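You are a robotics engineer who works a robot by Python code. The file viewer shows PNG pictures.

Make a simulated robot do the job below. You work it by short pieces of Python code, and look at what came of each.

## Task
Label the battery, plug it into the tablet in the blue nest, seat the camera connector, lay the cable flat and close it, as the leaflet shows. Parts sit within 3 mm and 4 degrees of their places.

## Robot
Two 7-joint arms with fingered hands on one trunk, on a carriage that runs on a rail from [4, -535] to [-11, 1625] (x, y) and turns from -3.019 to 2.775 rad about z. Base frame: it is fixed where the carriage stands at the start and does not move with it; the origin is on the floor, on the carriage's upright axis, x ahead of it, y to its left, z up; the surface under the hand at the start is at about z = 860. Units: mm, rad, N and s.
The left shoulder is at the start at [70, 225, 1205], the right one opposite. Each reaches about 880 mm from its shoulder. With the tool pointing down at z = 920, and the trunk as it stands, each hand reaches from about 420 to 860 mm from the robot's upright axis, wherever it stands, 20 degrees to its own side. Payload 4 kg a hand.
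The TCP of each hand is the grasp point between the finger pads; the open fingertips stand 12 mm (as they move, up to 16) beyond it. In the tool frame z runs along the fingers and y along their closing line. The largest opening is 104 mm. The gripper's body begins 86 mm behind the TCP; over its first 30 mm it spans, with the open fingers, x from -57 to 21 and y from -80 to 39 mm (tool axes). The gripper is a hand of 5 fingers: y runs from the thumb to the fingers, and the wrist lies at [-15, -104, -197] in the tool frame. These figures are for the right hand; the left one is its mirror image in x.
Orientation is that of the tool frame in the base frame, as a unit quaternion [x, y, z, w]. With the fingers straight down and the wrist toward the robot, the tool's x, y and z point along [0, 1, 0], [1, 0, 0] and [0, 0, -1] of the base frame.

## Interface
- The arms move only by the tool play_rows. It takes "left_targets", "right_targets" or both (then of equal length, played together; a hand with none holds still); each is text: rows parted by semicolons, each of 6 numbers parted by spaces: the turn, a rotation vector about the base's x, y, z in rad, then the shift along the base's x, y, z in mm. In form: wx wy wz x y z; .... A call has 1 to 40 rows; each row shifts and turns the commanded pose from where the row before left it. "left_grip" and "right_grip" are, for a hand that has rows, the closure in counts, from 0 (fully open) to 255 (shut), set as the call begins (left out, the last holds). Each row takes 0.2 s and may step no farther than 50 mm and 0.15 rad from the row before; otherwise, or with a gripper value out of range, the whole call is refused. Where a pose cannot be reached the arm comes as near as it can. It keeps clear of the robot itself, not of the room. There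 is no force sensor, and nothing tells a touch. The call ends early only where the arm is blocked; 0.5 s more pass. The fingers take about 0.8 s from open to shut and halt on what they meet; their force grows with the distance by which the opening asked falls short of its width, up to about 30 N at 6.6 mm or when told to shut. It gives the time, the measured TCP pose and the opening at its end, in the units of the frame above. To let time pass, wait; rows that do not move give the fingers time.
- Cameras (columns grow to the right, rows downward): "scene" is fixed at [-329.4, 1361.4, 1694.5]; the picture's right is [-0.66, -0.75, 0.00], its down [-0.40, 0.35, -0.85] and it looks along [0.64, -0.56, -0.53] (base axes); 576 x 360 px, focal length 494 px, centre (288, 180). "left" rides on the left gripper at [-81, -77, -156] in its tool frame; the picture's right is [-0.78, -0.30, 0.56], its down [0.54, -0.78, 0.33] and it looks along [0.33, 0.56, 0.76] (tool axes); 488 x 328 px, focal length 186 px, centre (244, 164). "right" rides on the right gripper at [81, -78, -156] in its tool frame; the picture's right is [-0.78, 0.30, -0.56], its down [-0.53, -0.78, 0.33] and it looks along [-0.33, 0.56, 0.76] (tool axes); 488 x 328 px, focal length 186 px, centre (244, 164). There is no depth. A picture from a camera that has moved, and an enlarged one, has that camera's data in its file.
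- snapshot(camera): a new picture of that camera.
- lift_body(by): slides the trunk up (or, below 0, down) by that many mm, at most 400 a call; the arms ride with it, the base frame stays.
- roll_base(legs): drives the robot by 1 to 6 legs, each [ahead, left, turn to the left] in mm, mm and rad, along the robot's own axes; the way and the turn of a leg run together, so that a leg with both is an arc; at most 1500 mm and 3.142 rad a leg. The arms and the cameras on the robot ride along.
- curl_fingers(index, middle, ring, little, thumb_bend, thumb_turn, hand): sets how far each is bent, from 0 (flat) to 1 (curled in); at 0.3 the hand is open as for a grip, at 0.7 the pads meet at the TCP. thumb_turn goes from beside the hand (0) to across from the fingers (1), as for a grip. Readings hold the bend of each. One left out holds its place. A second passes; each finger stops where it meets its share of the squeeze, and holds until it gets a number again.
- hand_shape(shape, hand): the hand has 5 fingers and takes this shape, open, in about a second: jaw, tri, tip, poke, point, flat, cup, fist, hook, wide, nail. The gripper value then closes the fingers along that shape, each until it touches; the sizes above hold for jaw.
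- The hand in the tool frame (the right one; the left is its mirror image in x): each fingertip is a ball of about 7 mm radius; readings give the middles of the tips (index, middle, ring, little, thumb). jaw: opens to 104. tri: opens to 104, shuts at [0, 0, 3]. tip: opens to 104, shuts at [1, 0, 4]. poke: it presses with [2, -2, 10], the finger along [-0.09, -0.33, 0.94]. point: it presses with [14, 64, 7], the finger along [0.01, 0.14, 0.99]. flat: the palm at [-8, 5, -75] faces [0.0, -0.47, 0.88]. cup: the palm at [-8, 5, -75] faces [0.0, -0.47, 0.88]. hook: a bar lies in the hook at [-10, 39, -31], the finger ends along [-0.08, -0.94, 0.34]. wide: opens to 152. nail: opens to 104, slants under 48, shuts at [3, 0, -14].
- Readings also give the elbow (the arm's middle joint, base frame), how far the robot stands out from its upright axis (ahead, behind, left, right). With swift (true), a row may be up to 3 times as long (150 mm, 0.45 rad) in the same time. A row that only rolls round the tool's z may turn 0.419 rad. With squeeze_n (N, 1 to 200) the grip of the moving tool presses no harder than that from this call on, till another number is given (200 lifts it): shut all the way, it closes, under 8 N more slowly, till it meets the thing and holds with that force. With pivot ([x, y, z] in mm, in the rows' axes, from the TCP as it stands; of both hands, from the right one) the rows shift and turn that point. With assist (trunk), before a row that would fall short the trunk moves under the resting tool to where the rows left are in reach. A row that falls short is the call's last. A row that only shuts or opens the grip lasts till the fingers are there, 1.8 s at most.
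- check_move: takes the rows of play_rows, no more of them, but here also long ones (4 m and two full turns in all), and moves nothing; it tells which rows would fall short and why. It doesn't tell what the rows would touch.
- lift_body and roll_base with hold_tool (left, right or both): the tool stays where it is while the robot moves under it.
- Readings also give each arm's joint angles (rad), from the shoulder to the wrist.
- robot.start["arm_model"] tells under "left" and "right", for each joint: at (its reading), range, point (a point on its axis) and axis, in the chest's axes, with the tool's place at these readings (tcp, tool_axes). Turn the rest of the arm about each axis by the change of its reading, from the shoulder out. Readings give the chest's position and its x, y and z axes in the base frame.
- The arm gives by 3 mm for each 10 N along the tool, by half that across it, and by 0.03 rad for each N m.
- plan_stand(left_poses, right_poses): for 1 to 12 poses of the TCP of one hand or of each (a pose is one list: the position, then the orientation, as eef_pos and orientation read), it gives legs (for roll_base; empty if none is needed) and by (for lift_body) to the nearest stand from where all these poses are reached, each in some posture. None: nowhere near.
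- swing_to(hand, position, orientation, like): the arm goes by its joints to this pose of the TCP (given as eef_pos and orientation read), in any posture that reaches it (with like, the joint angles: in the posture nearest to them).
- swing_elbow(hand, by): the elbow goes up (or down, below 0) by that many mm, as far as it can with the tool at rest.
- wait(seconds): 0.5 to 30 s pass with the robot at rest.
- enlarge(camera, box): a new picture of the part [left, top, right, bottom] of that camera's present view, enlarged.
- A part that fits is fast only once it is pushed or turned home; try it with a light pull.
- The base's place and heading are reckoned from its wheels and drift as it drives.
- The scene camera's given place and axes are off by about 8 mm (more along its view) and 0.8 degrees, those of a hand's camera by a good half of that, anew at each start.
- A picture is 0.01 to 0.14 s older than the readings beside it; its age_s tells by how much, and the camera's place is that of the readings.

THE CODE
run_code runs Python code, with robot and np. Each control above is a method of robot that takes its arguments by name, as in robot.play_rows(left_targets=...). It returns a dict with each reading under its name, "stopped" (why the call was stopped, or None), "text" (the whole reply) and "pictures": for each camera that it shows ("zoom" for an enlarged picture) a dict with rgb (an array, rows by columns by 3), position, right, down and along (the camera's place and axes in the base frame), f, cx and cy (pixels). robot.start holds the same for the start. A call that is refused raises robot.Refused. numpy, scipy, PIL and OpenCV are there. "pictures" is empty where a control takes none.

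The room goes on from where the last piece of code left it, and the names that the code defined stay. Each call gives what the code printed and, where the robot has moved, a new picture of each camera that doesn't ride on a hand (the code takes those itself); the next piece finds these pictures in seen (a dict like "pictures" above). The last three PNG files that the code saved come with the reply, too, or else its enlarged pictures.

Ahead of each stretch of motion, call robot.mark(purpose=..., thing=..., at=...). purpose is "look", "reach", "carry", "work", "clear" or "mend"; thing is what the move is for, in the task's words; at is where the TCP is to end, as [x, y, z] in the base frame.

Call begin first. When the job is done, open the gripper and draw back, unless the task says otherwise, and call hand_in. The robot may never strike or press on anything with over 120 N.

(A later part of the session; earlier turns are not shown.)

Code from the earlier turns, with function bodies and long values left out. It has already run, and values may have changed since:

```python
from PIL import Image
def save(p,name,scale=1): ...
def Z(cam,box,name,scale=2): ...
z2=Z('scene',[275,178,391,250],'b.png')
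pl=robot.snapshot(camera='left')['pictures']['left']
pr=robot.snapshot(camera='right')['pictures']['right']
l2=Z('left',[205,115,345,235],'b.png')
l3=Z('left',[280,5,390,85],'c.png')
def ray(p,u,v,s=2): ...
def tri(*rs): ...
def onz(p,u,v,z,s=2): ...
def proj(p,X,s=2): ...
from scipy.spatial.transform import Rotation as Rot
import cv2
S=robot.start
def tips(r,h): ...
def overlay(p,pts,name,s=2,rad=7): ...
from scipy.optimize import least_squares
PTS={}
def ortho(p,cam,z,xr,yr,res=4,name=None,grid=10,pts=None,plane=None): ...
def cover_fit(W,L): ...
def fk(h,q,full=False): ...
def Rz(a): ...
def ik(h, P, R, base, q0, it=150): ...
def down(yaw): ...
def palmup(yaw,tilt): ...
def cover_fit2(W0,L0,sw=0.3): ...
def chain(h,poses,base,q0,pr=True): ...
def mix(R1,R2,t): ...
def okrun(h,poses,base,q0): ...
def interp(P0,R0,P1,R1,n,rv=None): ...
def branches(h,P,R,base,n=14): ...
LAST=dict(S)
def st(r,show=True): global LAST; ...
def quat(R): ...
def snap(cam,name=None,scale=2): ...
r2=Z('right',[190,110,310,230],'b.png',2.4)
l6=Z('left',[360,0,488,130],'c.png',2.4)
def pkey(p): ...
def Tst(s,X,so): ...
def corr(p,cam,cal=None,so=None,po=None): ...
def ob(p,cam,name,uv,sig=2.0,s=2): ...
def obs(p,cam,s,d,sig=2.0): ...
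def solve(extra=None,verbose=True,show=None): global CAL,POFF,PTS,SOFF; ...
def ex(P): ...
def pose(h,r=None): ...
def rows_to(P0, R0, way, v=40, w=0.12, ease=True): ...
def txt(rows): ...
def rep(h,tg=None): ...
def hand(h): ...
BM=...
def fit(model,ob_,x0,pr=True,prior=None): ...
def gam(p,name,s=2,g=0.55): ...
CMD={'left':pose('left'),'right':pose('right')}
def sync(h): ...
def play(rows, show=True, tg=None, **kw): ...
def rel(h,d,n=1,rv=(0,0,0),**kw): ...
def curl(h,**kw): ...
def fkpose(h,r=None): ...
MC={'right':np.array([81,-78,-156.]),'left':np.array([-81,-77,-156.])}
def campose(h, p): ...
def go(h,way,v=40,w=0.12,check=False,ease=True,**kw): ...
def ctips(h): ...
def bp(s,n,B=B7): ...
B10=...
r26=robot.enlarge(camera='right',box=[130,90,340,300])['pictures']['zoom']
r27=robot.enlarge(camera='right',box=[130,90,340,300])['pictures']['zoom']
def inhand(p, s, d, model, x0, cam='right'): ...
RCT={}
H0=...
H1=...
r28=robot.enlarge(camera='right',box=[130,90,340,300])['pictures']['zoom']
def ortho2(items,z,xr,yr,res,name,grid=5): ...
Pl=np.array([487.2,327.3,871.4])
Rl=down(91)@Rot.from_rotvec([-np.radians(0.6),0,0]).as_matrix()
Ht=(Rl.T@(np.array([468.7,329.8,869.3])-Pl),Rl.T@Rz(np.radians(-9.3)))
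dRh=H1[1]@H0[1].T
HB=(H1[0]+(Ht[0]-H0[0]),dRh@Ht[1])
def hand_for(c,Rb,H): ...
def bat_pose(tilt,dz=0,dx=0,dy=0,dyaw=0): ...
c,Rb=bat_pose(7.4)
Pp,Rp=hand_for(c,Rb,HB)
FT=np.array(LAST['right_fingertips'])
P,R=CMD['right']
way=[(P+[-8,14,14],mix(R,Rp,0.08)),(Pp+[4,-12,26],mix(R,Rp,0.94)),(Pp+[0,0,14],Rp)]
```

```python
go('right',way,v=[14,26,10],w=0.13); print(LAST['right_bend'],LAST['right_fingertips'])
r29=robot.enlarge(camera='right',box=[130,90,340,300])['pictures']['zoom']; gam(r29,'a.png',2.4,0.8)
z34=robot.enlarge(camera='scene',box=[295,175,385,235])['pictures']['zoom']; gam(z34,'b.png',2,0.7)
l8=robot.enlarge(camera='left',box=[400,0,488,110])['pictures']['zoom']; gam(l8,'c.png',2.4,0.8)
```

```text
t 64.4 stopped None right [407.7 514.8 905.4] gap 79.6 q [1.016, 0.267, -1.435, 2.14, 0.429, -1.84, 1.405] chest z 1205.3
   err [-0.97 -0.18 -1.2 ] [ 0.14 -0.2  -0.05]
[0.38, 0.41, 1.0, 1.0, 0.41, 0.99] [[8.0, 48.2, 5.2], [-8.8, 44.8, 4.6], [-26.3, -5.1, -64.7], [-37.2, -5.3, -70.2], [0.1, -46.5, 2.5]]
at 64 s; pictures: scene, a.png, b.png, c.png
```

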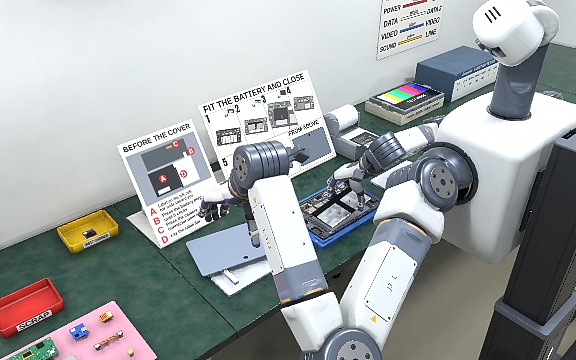

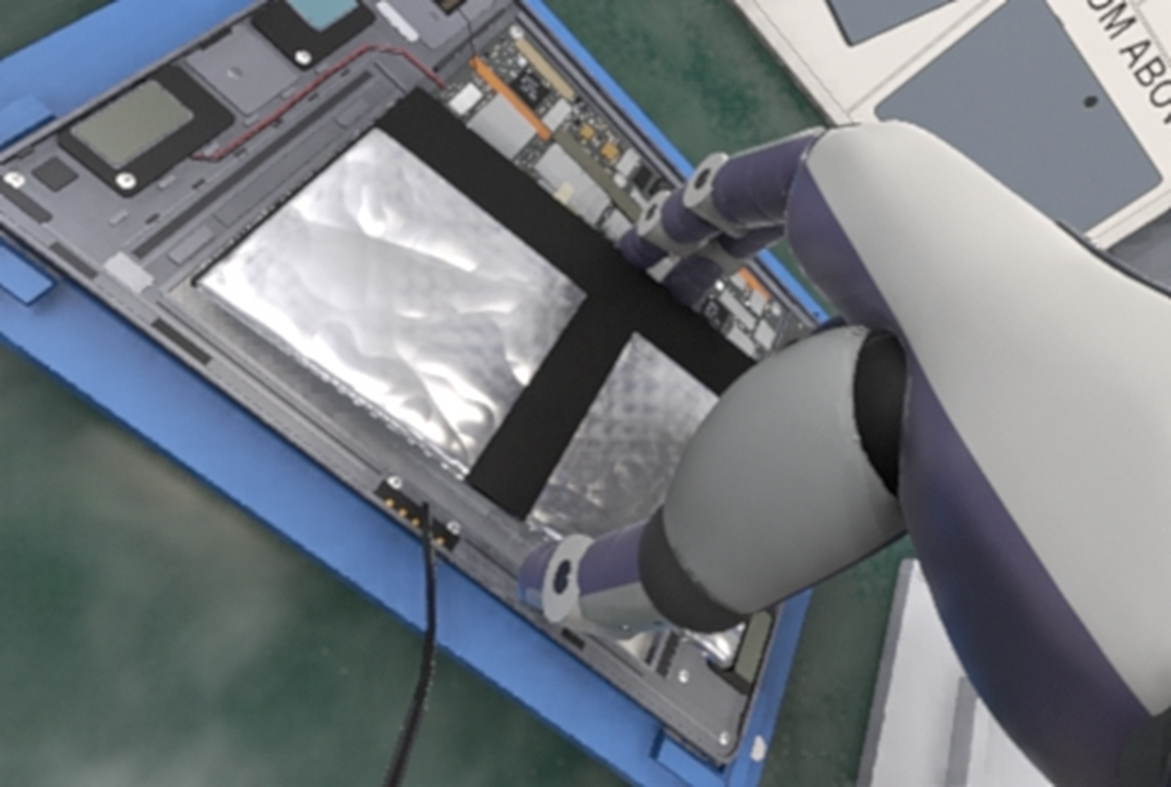

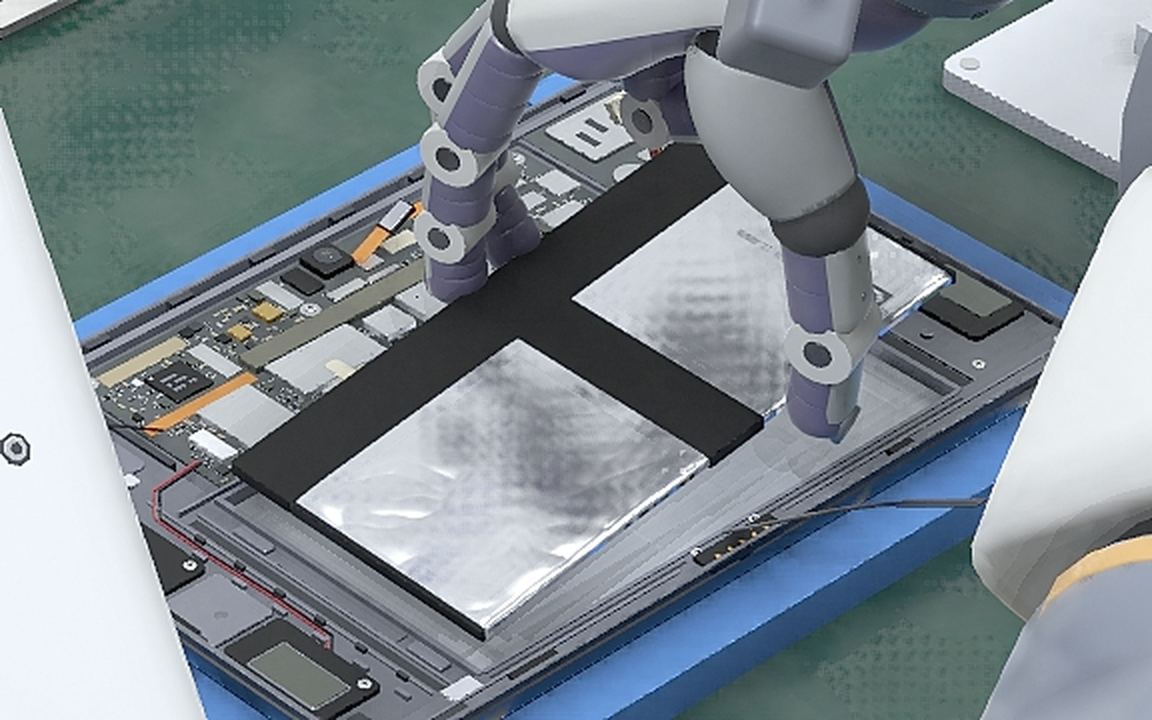

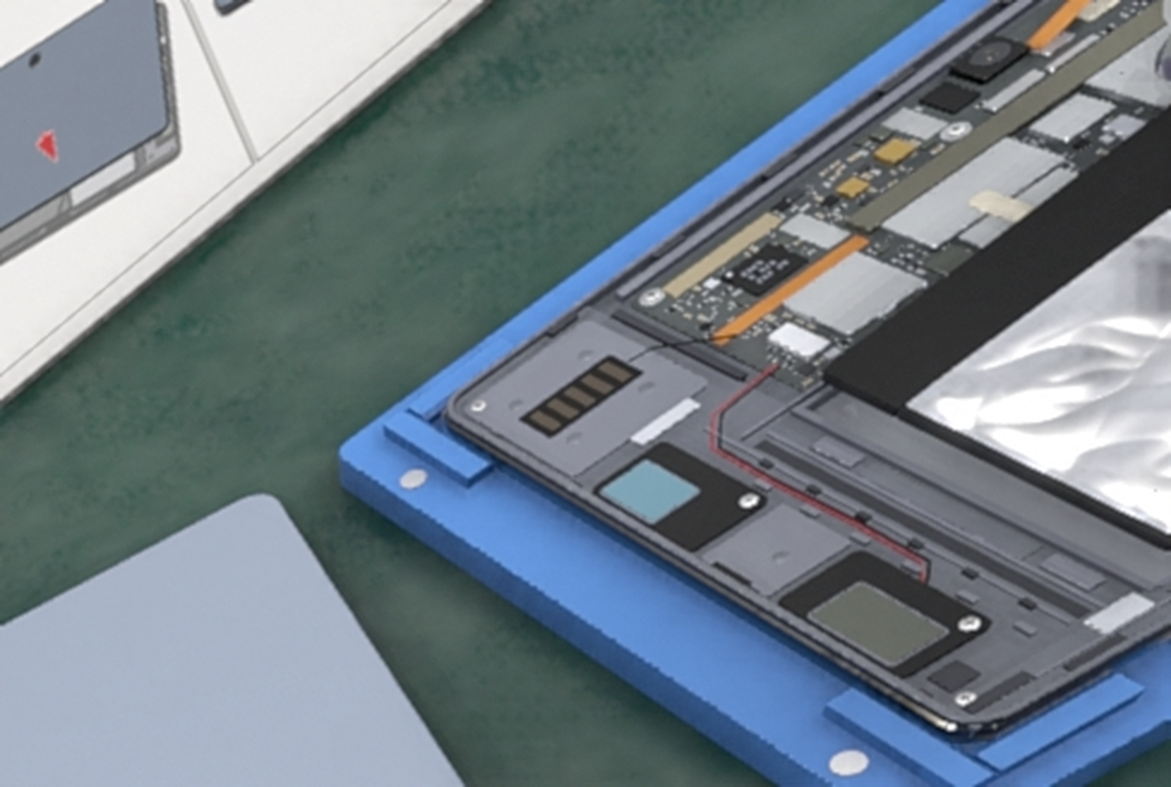

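```python
def pnp(p,cam,s,d,st_=1.5,sr=0.004,pr=True):
    q0=corr(p,cam); R0=np.array([q0['right'],q0['down'],q0['along']]).T
    def mk(x):
        q=dict(q0); q['position']=q0['position']+x[:3]; q['right'],q['down'],q['along']=(Rot.from_rotvec(x[3:]).as_matrix()@R0).T; return q
    def f(x):
        q=mk(x); return np.r_[np.concatenate([(proj(q,PTS[n],s)-uv)/1.5 for n,uv in d.items()]),x[:3]/st_,x[3:]/sr]
    so=least_squares(f,np.zeros(6),loss='soft_l1',x_scale=[1,1,1,.003,.003,.003])
    if pr: print('pnp',so.x[:3],np.degrees(so.x[3:]),(1.5*so.fun[:-6]).round(0))
    return mk(so.x)
qr=pnp(r29,'right',2.4,{'screw nl':(14,179),'spk D':(125,180),'spk C':(303,57),'bs fl':(516,32),'screw nr2':(683,676),'screw nr':(724,739),'nscrew nr':(759,748)})
qs=pnp(z34,'scene',2,{'spk C':(190,565),'spk D':(365,684),'bs m':(310,309),'screw nr2':(979,364)},1,0.001)
B11=fit(BM,[(qr,2.4,{'TR':(192,283),'BR':(418,86),'CR':(377,127),'T4':(587,295),'T3':(636,331),'T2':(465,481),'T1':(523,521),'TL':(727,672)}),(qs,2,{'BR':(232,463),'CR':(297,502),'TR':(484,628),'T4':(518,338),'T3':(571,299),'T2':(711,461),'T1':(764,422),'TL':(955,277)})],(c+[0,0,14],Rb))
for n in ['BL','BR','TR','TL']: print(n,B11[0]+B11[1]@BM[n], B11[0]+B11[1]@(np.array(BM[n])-[0,0,3.7]))
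print(c+[0,0,14]); print(((ctips('right')-B11[0])@B11[1]).round(1))
```

```text
pnp [ 0.14 -1.15 -1.26] [ 0.   -0.07 -0.07] [ 5.  1. -0. -0. -2. -1. -0. -1.  2.  1. -1. -1. -1.  1.]
pnp [-0.02  0.14  0.09] [-0.01  0.01  0.01] [ 0.  1. -1. -1. -0.  1.  1. -1.]
c [409.42 532.17 899.04] ypr [-89.66  -9.11   1.61] res px [-0. -0. -0. -1. -0.  1. -0.  1. -2.  2. -1. -2.  1.  1.  2. -2.  0. -2. -0. -3. -1.  5.  1.  0. -0.  1.  0. -0. -0. -1. -0. -0.]
BL [449.86 455.87 912.45] [449.96 455.28 908.8 ]
BR [448.95 609.3  887.85] [449.06 608.72 884.2 ]
TR [368.98 608.48 885.63] [369.09 607.89 881.98]
TL [369.89 455.04 910.24] [370.   454.45 906.59]
[408.29 533.72 901.98]
[[  2.   45.4  -0. ]
 [ 19.1  44.8  -1.1]
 [ 51.4   0.1  66.4]
 [ 62.7   1.8  70.7]
 [ 25.3 -46.7   2.7]]
at 64 s; pictures: none, as the robot has not moved
```

```python
P,R=CMD['right']; HB2=(R.T@(B11[0]-P),R.T@B11[1])
def place(tilt,dz,roll=0.6):
    Rb=Rz(np.radians(-89.67))@Rot.from_rotvec([0,-np.radians(tilt),0]).as_matrix()@Rot.from_rotvec([np.radians(roll),0,0]).as_matrix()
    e=np.array([407.85,610.2,874.3+dz]); return hand_for(e-Rb@np.array([-77.7,0,-3.7]),Rb,HB2)
w1=place(8.8,5); w2=place(8.0,0.5); w3=place(6.6,0.2); FT=np.array(LAST['right_fingertips']); print((FT@w3[1].T+w3[0]).round(1))
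go('right',[w1,w2,w3],v=3.5,w=0.02); print(LAST['right_bend'],LAST['right_fingertips'])
r30=robot.enlarge(camera='right',box=[130,90,340,300])['pictures']['zoom']; gam(r30,'a.png',2.4,0.8)
z35=robot.enlarge(camera='scene',box=[295,175,385,235])['pictures']['zoom']; gam(z35,'b.png',2,0.7)
```

```text
[[453.7 531.8 887.8]
 [453.2 514.7 888.6]
 [407.9 490.  959. ]
 [409.6 479.3 964.6]
 [361.7 508.3 892.2]]
t 66.1 stopped None right [405.7 515.3 892. ] gap 79.6 q [0.993, 0.304, -1.44, 2.142, 0.426, -1.768, 1.422] chest z 1204.2
   err [-1.89 -0.64 -1.92] [0.22 0.06 0.23]
[0.38, 0.41, 1.0, 1.0, 0.41, 0.99] [[8.0, 48.2, 5.2], [-8.8, 44.8, 4.6], [-26.3, -5.1, -64.7], [-37.2, -5.3, -70.2], [0.1, -46.5, 2.5]]
at 66 s; pictures: scene, a.png, b.png
```

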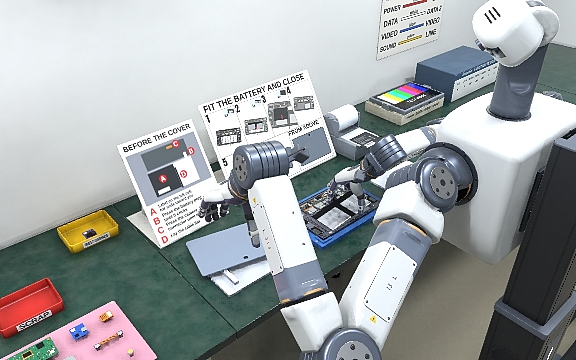

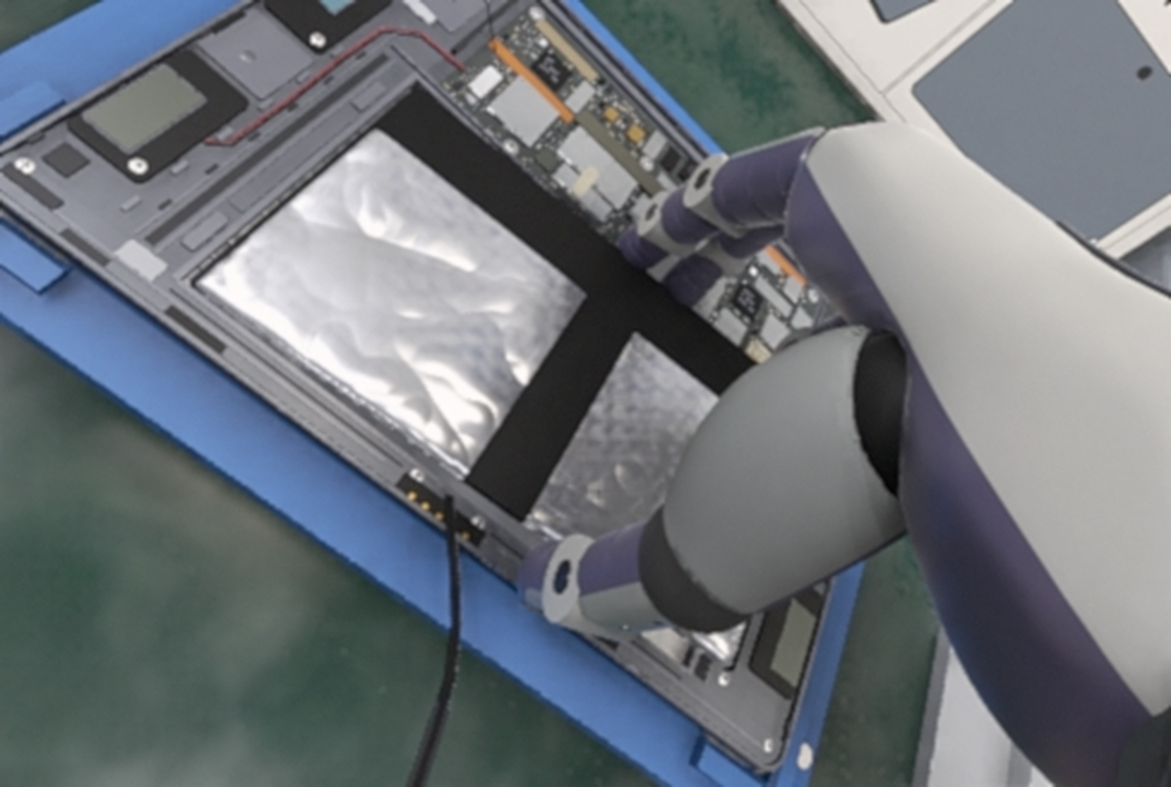

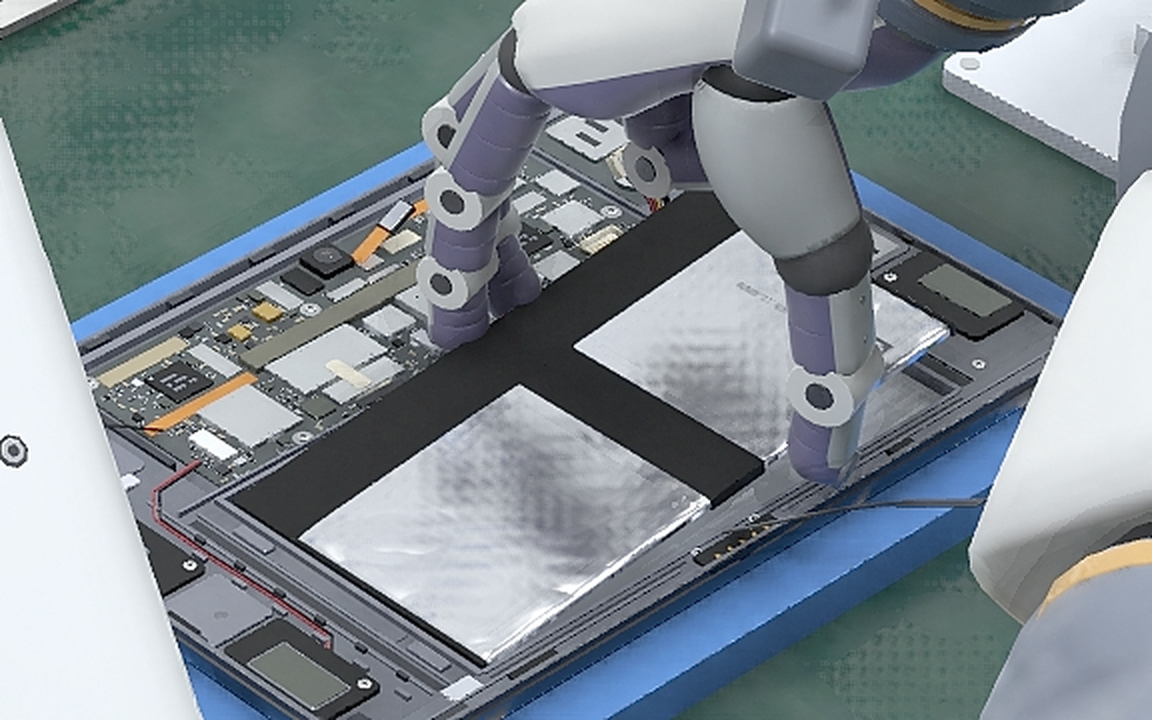

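```python
qr=pnp(r30,'right',2.4,{'screw nl':(24,165),'spk D':(137,165),'spk C':(317,39),'bs fl':(537,13),'bs nl':(510,146),'screw nr2':(724,678),'screw nr':(768,745),'nscrew nr':(806,756)})
qs=pnp(z35,'scene',2,{'spk C':(190,565),'spk D':(365,684),'bs m':(310,309),'screw nr2':(979,364),'bs nl':(303,438),'spk A':(890,277)},1,0.001)
B12=fit(BM,[(qr,2.4,{'TR':(192,283),'BR':(415,84),'CR':(376,127),'T4':(586,295),'T3':(636,331),'T2':(465,481),'T1':(523,521),'TL':(728,672)}),(qs,2,{'BR':(231,496),'CR':(299,539),'TR':(487,665),'T4':(519,383),'T3':(574,346),'T2':(711,501),'T1':(764,463),'TL':(952,331)})],B11)
for n in ['BL','BR','TR','TL']: print(n,B12[0]+B12[1]@BM[n], B12[0]+B12[1]@(np.array(BM[n])-[0,0,3.7]))
```

```text
pnp [ 1.26 -0.83 -2.07] [ 0.03 -0.08 -0.1 ] [ 6.  1.  0. -1. -1. -1. -1. -1. -0.  1.  2.  1. -1. -0. -1.  0.]
pnp [-0.05  0.22  0.15] [-0.01  0.01  0.  ] [-0.  1. -1. -1. -0.  1.  1. -2. -0.  0.  1.  0.]
c [407.78 532.57 887.47] ypr [-89.3   -6.42   0.64] res px [-2. -0.  2. -0.  0. -0.  1. -1. -2.  1. -1. -2.  1.  0.  2. -3.  3.  1.  0. -5. -1.  0.  1. -0. -3.  1.  1.  2.  1.  2.  2. -1.]
BL [448.72 455.9  896.6 ] [448.77 455.49 892.92]
BR [446.84 610.32 879.23] [446.88 609.91 875.55]
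TR [366.85 609.24 878.34] [366.89 608.83 874.66]
TL [368.73 454.83 895.71] [368.78 454.41 892.03]
at 66 s; pictures: none, as the robot has not moved
```

```python
rel('right',[0.6,1.1,-0.5],1,rv=[0,0,-0.005],show=False)
robot.mark(purpose='clear',thing='battery',at=[420,490,940])
rel('right',[0,0,0],1,grip=42); print(LAST['right_bend'],LAST['right_fingertips'])
r31=robot.enlarge(camera='right',box=[130,90,340,300])['pictures']['zoom']; gam(r31,'a.png',2.4,0.8)
z36=robot.enlarge(camera='scene',box=[295,175,385,235])['pictures']['zoom']; gam(z36,'b.png',2,0.7)
```

```text
t 67.9 stopped None right [408.  515.4 893.6] gap 86.8 q [0.991, 0.297, -1.44, 2.135, 0.424, -1.773, 1.428] chest z 1204.2
   err [-0.19 -1.64  0.18] [ 0.21  0.06 -0.06]
[0.36, 0.37, 0.97, 0.98, 0.37, 0.98] [[8.6, 50.5, 4.3], [-9.1, 50.4, 4.1], [-25.1, -7.0, -58.1], [-36.1, -7.9, -64.6], [0.1, -51.2, 2.8]]
at 68 s; pictures: scene, a.png, b.png
```

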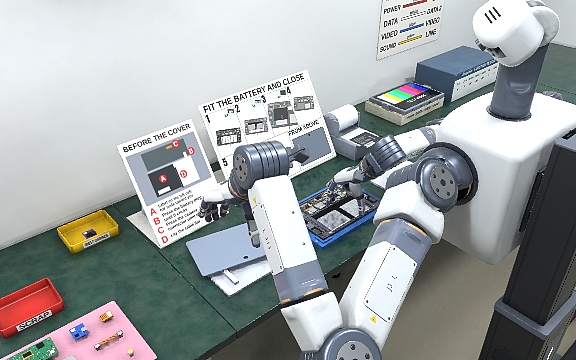

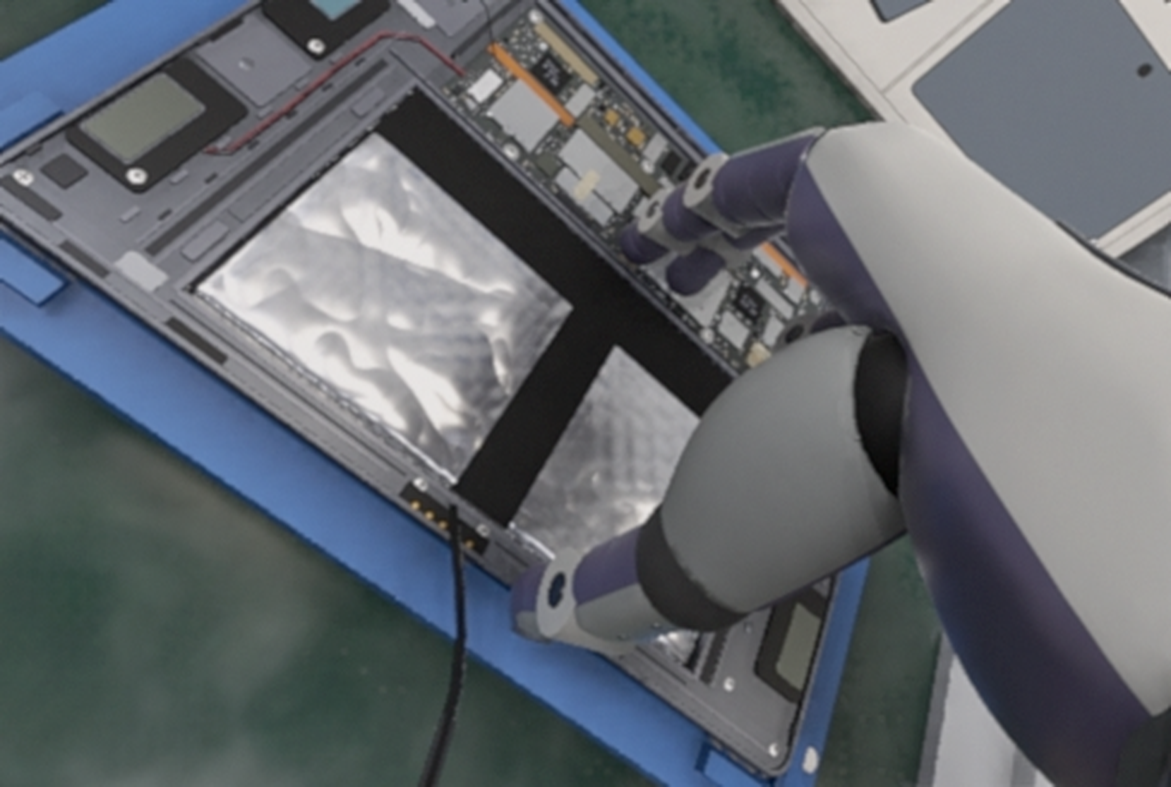

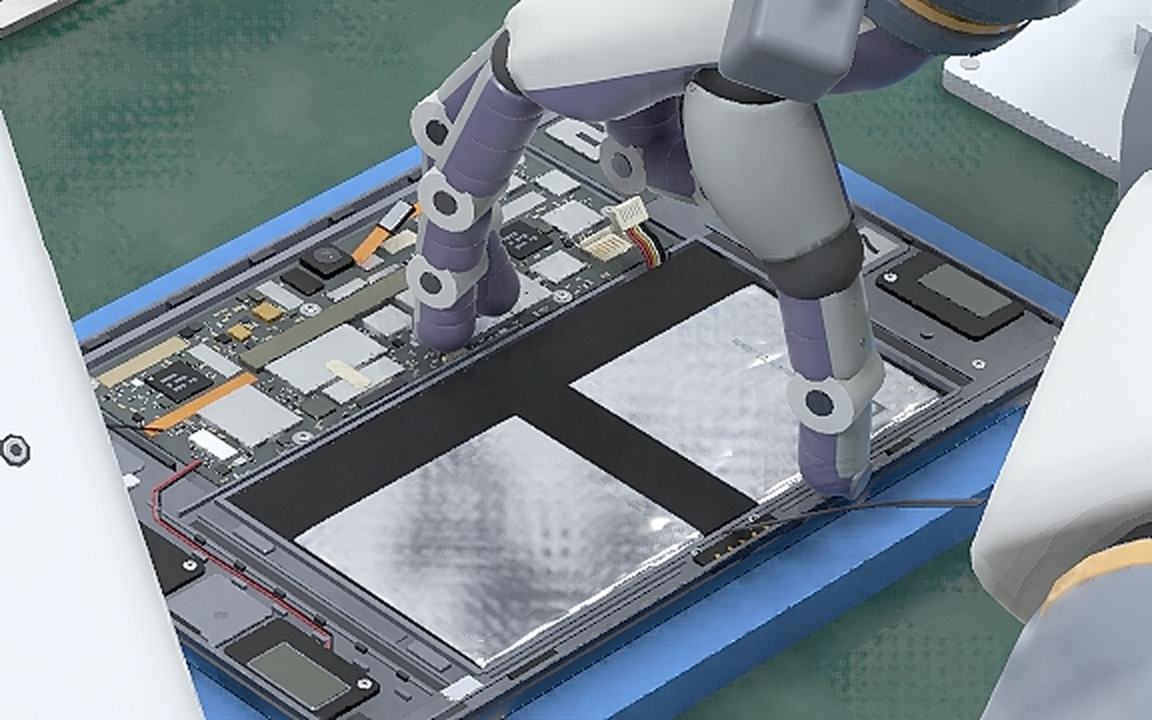

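```python
qr=pnp(r31,'right',2.4,{'screw nl':(24,177),'spk D':(136,175),'spk C':(316,46),'bs fl':(536,17),'bs nl':(511,151),'screw nr2':(729,684),'screw nr':(773,750),'nscrew nr':(811,760),'bs nr':(708,335)})
qs=pnp(z36,'scene',2,{'spk C':(190,565),'spk D':(365,684),'bs m':(310,309),'screw nr2':(979,364),'bs nl':(303,438),'spk A':(890,277),'bs nr':(562,296)},1,0.001)
B13=fit(BM,[(qr,2.4,{'TR':(190,291),'BR':(416,89),'CR':(376,132),'T4':(574,307),'T3':(615,346),'T2':(453,488),'T1':(507,526)}),(qs,2,{'BR':(228,497),'CR':(295,540),'TR':(483,667),'T4':(515,416),'T3':(569,385),'T2':(704,536),'T1':(758,504),'BL':(699,240),'CL':(754,284)})],B12)
for n in ['BL','BR','TR','TL']: print(n,B13[0]+B13[1]@BM[n])
def warp(p,src,dst,size,name,s=2):
    im=np.array(Image.fromarray(np.asarray(p['rgb']).astype('uint8')).resize((int(p['rgb'].shape[1]*s),int(p['rgb'].shape[0]*s)),Image.LANCZOS))
    H=cv2.getPerspectiveTransform(np.float32(src),np.float32(dst)); o=cv2.warpPerspective(im,H,size,flags=cv2.INTER_CUBIC); Image.fromarray(o).save(name); return o
za=robot.enlarge(camera='scene',box=[288,91,320,115])['pictures']['zoom']; save(za,'a.png',2)
zb=robot.enlarge(camera='scene',box=[125,130,215,202])['pictures']['zoom']; save(zb,'b.png',2)
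```

```text
pnp [ 1.39 -0.55 -1.09] [ 0.02 -0.07 -0.02] [ 5.  1.  0. -0. -1. -1. -0. -2. -0.  1.  2.  1. -0. -0. -0.  0. -1.  0.]
pnp [-0.01  0.18  0.14] [-0.    0.01  0.  ] [-0.  0. -1. -1. -0.  1.  1. -2. -0.  0.  1. -0. -0.  1.]
c [408.18 532.76 877.69] ypr [-89.72  -0.04   0.73] res px [ 0. -2.  1. -0. -0.  0. -1.  1.  1. -0. -0. -0.  0.  3.  2.  3. -1. -2. -4.  2.  2. -2. -1.  0.  3. -1.  1.  1. -2.  4. -1. -2.]
BL [448.55 455.26 878.24]
BR [447.81 610.65 878.15]
TR [367.82 610.27 877.13]
TL [368.56 454.87 877.22]
at 68 s; pictures: a.png, b.png
```

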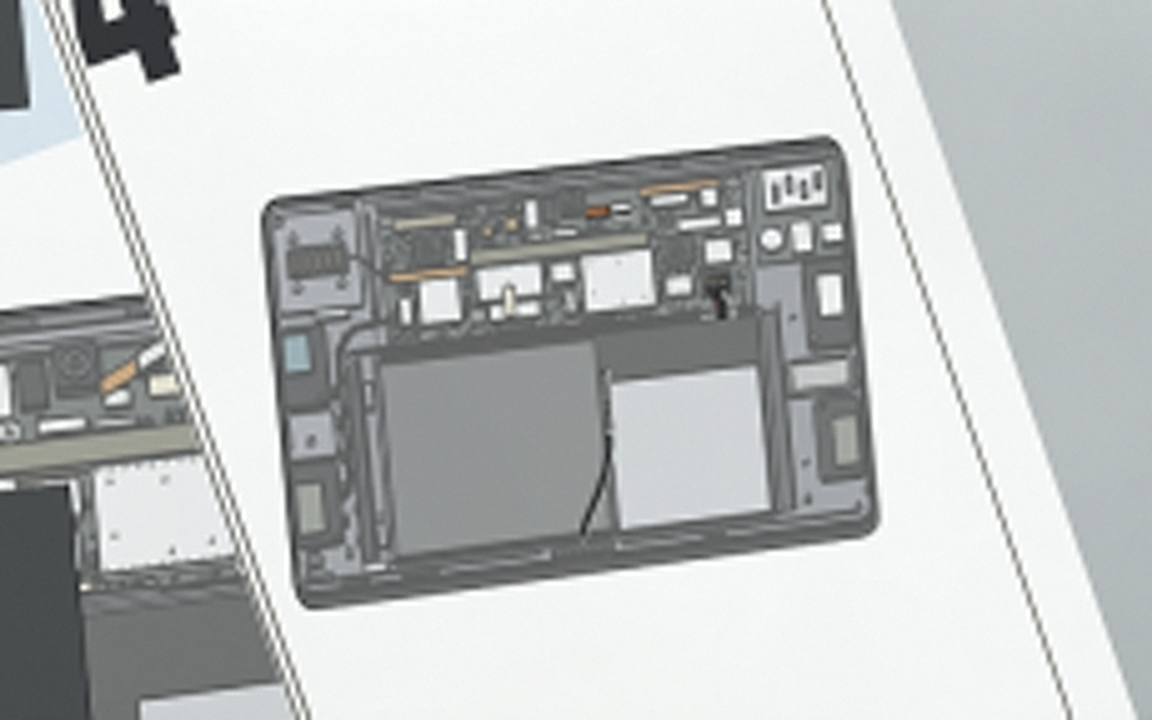

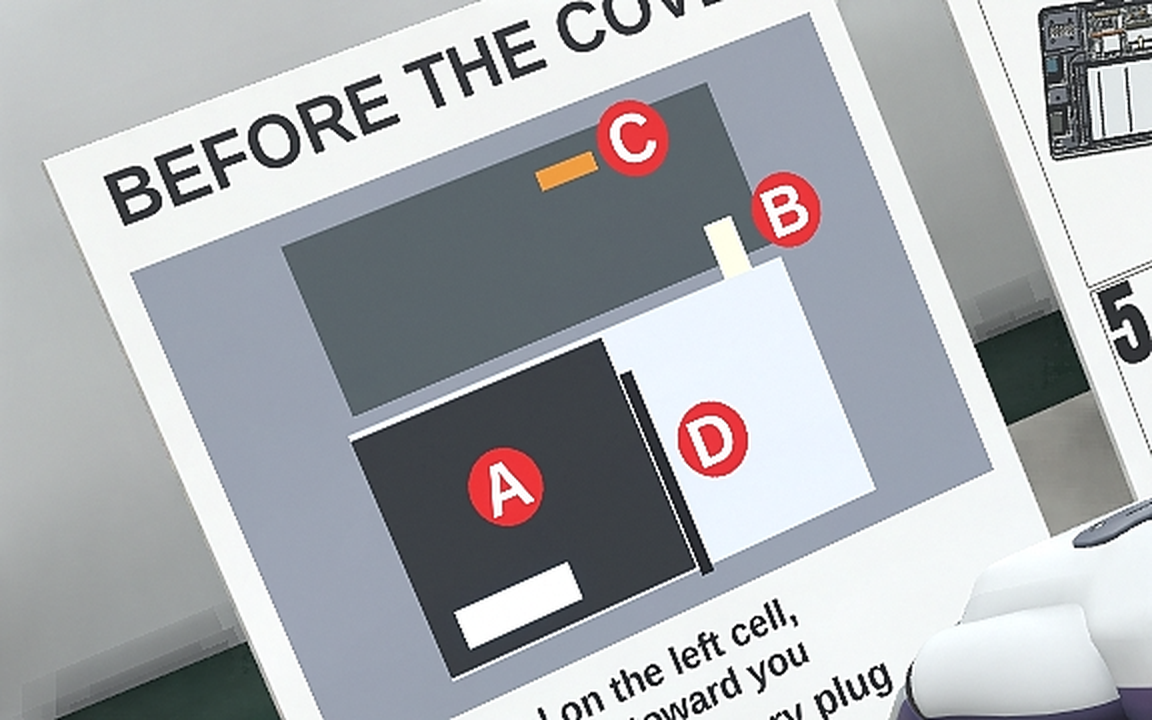

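```python
H=cv2.getPerspectiveTransform(np.float32([(348,436),(780,256),(877,489),(452,682)]),np.float32([(40,77.7),(40,-77.7),(-40,-77.7),(-40,77.7)]))
def hm(p): v=H@np.array([p[0],p[1],1.]); return (v[:2]/v[2]).round(1)
for n,p in [('lab fl',(351,442)),('lab fr',(602,338)),('lab nr',(696,568)),('lab nl',(451,678)),('cable far',(626,373)),('cable near',(708,573)),('plug',(718,221)),('cam',(537,183)),('cam2',(595,160)),('tab fl',(130,273)),('tab fr',(809,12)),('tab nr',(994,469))]: print(n,hm(p),hm(p)+[408.2,532.6])
for n in ['lab fl','lab fr','lab nl','lab nr','liner nl','liner fl','liner fr']: print(n,PTS[n])
ortho(l3,'left',920.5,(540,690),(160,300),6,'a.png'); ortho(pr,'right',920.5,(540,690),(160,300),6,'b.png');
z37=robot.enlarge(camera='scene',box=[325,118,385,163])['pictures']['zoom']; gam(z37,'c.png',2,0.8)
```

```text
lab fl [38.  77.6] [446.2 610.2]
lab fr [ 37.8 -10.5] [446.  522.1]
lab nr [-39.1  -9.8] [369.1 522.8]
lab nl [-38.8  77.5] [369.4 610.1]
cable far [ 24.9 -13.4] [433.1 519.2]
cable near [-42.1 -12.8] [366.1 519.8]
plug [ 57.6 -62.4] [465.8 470.2]
cam [ 89.5 -10.5] [497.7 522.1]
cam2 [ 89.6 -31.5] [497.8 501.1]
tab fl [108.7 120. ] [516.9 652.6]
tab fr [ 108.5 -120.6] [516.7 412. ]
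tab nr [ -49.7 -119.1] [358.5 413.5]
lab fl [635.07 268.58 920.09]
lab fr [638.16 181.41 920.27]
lab nl [557.46 264.9  919.66]
lab nr [561.33 177.86 920.6 ]
liner nl [580.9  269.72 919.96]
liner fl [666.55 274.58 920.19]
liner fr [670.35 179.16 920.21]
at 68 s; pictures: a.png, b.png, c.png
```

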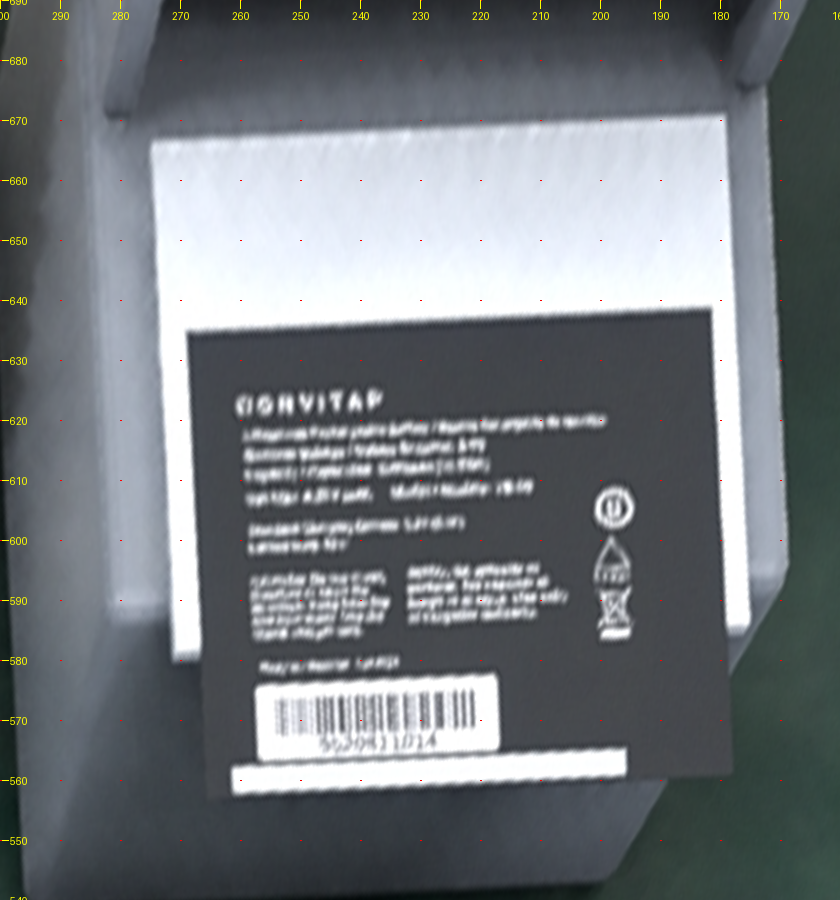

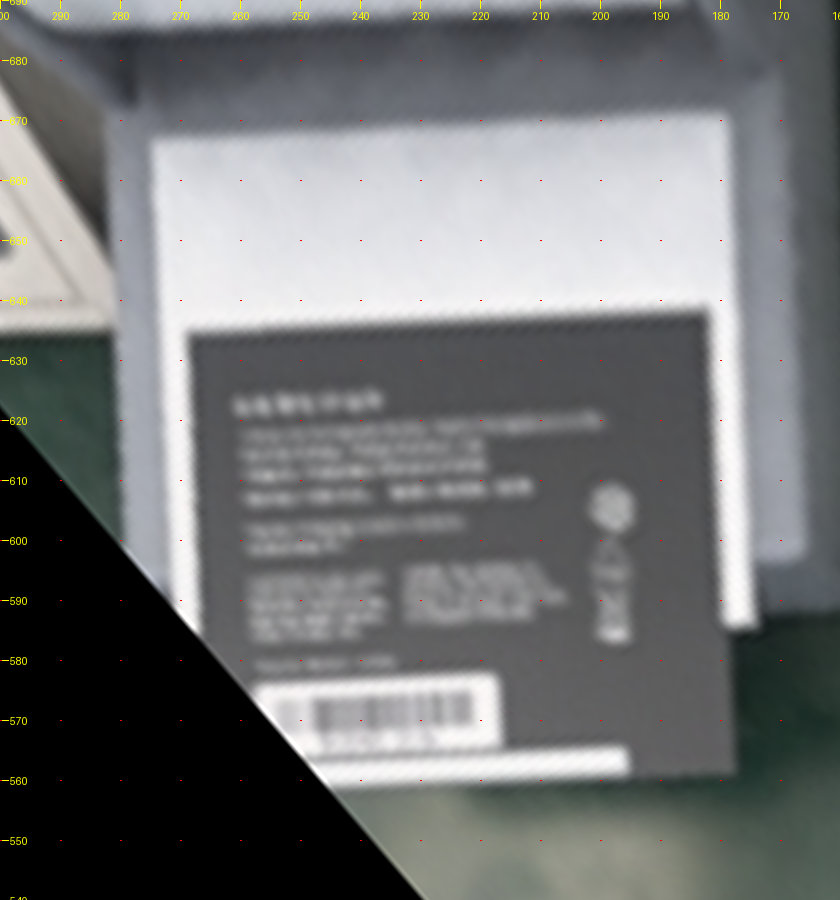

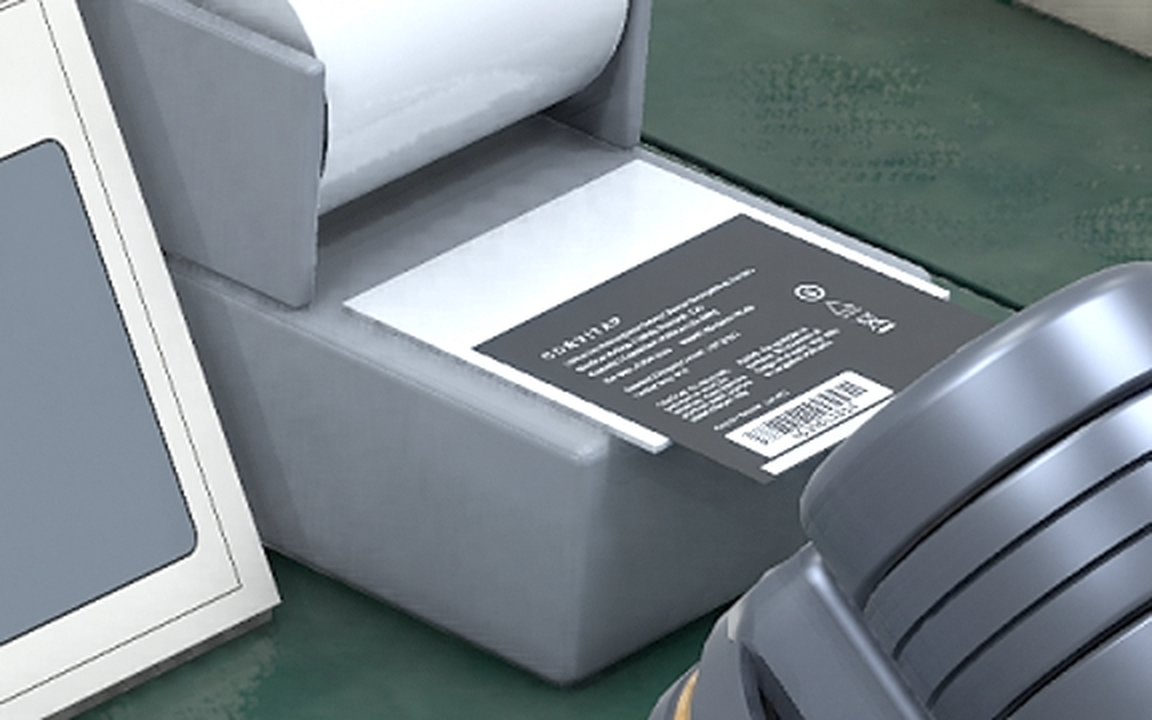

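```python
def base_now(): return (LAST['chest position'][1],0,LAST['chest position'][2])
def simswing(h,q0,q1,n=10):
    c=np.array(LAST['chest position'])
    for t in np.linspace(0,1,n+1):
        p,r,pts,axs=fk(h,np.array(q0)*(1-t)+np.array(q1)*t,True); print(round(t,1),(p+c).round(0),'wrist',(pts[5]+c).round(0),'elbow',(pts[3]+c).round(0),'z',r[:,2],'y',r[:,1])
base=base_now(); qn=np.array(LAST['right_joint angles'])
P,R=CMD['right']
q1,e,m,el=ik('right',P+[5,-25,60],R,base,qn); print(q1,e,m)
q2,e,m,el=ik('right',[500,219,955],palmup(2.5,14),base,[1.17,1.06,-1.49,2.09,0.74,-1.16,-1.98]); print(q2,e,m,el)
simswing('right',q1,q2)
chain('right',[('lab',[566,222,920],palmup(2.5,6)),('back',[500,225,950],palmup(2.5,10)),('m',[440,400,950],palmup(1,20)),('labpl',[383,566,908],palmup(0,28)),('out',[350,566,925],palmup(0,28))],base,q2);
```

```text
[ 1.59  0.35 -1.77  2.23  0.85 -1.54  1.79] 0.04241127572354454 0.27876798675353776
[ 1.04  1.22 -1.39  2.38  0.57 -1.22 -1.88] 9.707184310838059e-05 0.13456080803194181 [ 188.07  -56.91 1139.14]
0.0 [410. 492. 953.] wrist [ 313.  463. 1153.] elbow [ 393.  157. 1206.] z [-0.02 -0.01 -1.  ] y [ 0.99  0.16 -0.02]
0.1 [416. 466. 948.] wrist [ 323.  442. 1150.] elbow [ 383.  129. 1189.] z [ 0.02 -0.16 -0.99] y [ 0.92  0.39 -0.05]
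0.2 [425. 437. 943.] wrist [ 332.  420. 1146.] elbow [ 370.  103. 1174.] z [ 0.1  -0.28 -0.95] y [ 0.8  0.6 -0.1]
0.3 [437. 407. 940.] wrist [ 340.  396. 1141.] elbow [ 353.   77. 1160.] z [ 0.21 -0.38 -0.9 ] y [ 0.64  0.75 -0.17]
0.4 [449. 376. 937.] wrist [ 345.  372. 1135.] elbow [ 335.   52. 1149.] z [ 0.36 -0.45 -0.82] y [ 0.45  0.85 -0.27]
0.5 [463. 346. 937.] wrist [ 348.  348. 1129.] elbow [ 313.   29. 1140.] z [ 0.51 -0.48 -0.72] y [ 0.26  0.88 -0.4 ]
0.6 [475. 316. 938.] wrist [ 348.  323. 1123.] elbow [ 290.    8. 1133.] z [ 0.66 -0.45 -0.6 ] y [ 0.08  0.83 -0.54]
0.7 [486. 288. 942.] wrist [ 347.  298. 1117.] elbow [ 265.  -11. 1130.] z [ 0.79 -0.39 -0.48] y [-0.07  0.71 -0.7 ]
0.8 [493. 263. 946.] wrist [ 343.  274. 1111.] elbow [ 239.  -29. 1130.] z [ 0.89 -0.27 -0.37] y [-0.18  0.52 -0.83]
0.9 [497. 240. 951.] wrist [ 338.  250. 1107.] elbow [ 212.  -44. 1133.] z [ 0.95 -0.13 -0.28] y [-0.24  0.28 -0.93]
1.0 [497. 219. 955.] wrist [ 331.  227. 1104.] elbow [ 185.  -57. 1139.] z [ 0.97  0.04 -0.24] y [-0.24 -0.01 -0.97]
   lab [ 0.94  1.09 -1.39  2.15  0.33 -1.06 -1.84] err 0.0 m 0.37 [ 212.  -37. 1105.]
   back [ 0.95  1.21 -1.36  2.39  0.42 -1.21 -1.83] err 0.0 m 0.12 [ 186.  -55. 1126.]
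   m [ 1.53  0.49 -1.89  2.38  0.76 -1.57 -1.19] err 0.1 m 0.14 [ 378.  112. 1185.]
   labpl [ 1.52 -0.11 -1.9   2.    1.02 -1.55 -0.95] err 0.0 m 0.30 [ 405.  310. 1181.]
   out [ 1.6  -0.17 -1.9   2.07  1.1  -1.55 -0.83] err 0.0 m 0.23 [ 402.  333. 1209.]
at 68 s; pictures: none, as the robot has not moved
```

```python
def jway(h,q0,q1,P0,R0,P1,R1,n=10):
    c=np.array(LAST['chest position']); out=[]
    a=fk(h,q0); b=fk(h,q1); d0=P0-(a[0]+c); d1=P1-(b[0]+c); e0=Rot.from_matrix(R0@a[1].T).as_rotvec(); e1=Rot.from_matrix(R1@b[1].T).as_rotvec()
    for t in np.linspace(0,1,n+1)[1:]:
        p,r=fk(h,np.array(q0)*(1-t)+np.array(q1)*t); out.append((p+c+d0*(1-t)+d1*t,Rot.from_rotvec(e0*(1-t)+e1*t).as_matrix()@r))
    return out
P,R=CMD['right']; Pa=P+[3,-12,50]
Pb=np.array([520,219.5,940.]); Rb_=palmup(2.5,10)
q2,e,m,el=ik('right',Pb,Rb_,base,q2); print(q2,m)
way=[(P+[0,0,22],R),(Pa,R)]+[(p+[0,0,18*np.sin(np.pi*(i+1)/10)],r) for i,(p,r) in enumerate(jway('right',q1,q2,Pa,R,Pb,Rb_))]
robot.mark(purpose='reach',thing='label',at=[567,222,920])
go('right',way,v=35,w=0.14,check=True)
```

```text
[ 0.96  1.19 -1.37  2.31  0.43 -1.16 -1.85] 0.2010122219473276
25 every row is in reach
right fingertips at the last pose, as now bent (base frame): [[515.0, 210.0, 889.0], [514.0, 228.0, 889.0], [463.0, 242.0, 956.0], [456.0, 253.0, 958.0], [531.0, 220.0, 989.0]]
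at 68 s; pictures: scene
```

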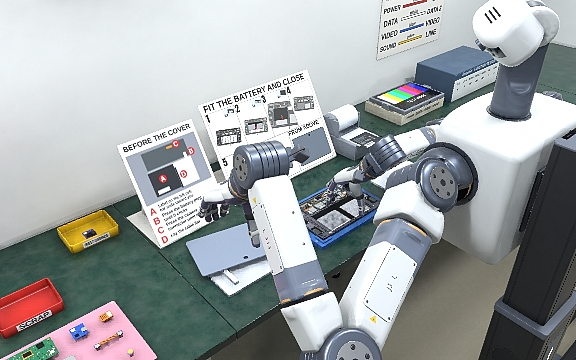

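```python
go('right',way,v=35,w=0.14,grip=195); print(LAST['right_bend'],LAST['right_fingertips'])
r32=robot.enlarge(camera='right',box=[160,90,340,270])['pictures']['zoom']; overlay(corr(r32,'right'),ctips('right'),'a.png',2.4); print(campose('right',r32)[0])
z38=robot.enlarge(camera='scene',box=[330,115,420,180])['pictures']['zoom']; overlay(corr(z38,'scene'),ctips('right'),'b.png')
z39=robot.enlarge(camera='scene',box=[295,180,385,240])['pictures']['zoom']; gam(z39,'c.png',2,0.8)
```

```text
t 73.3 stopped None right [519.7 219.9 939. ] gap 26.6 q [1.651, 1.124, -2.157, 2.302, 0.403, -1.025, -1.55] chest z 1203.9
   err [-0.3  0.4 -1. ] [ 0.28 -0.06  0.06]
[0.61, 0.61, 0.95, 0.96, 0.6, 1.0] [[8.1, 20.2, 4.3], [-9.1, 19.1, 3.8], [-25.2, -6.7, -54.7], [-36.3, -8.3, -61.4], [-0.6, -20.2, 4.2]]
0 554.1 384.9 29.1
1 608.2 423.9 28.5
2 830.1 516.1 38.9
3 901.3 547.9 39.6
4 527.2 558.3 32.3
[520.53 219.6  937.68]
0 703.1 355.4 24.0
1 667.9 372.1 24.1
2 798.1 348.1 25.1
3 793.7 361.0 25.3
4 679.8 236.0 24.3
at 73 s; pictures: scene, a.png, b.png, c.png
```

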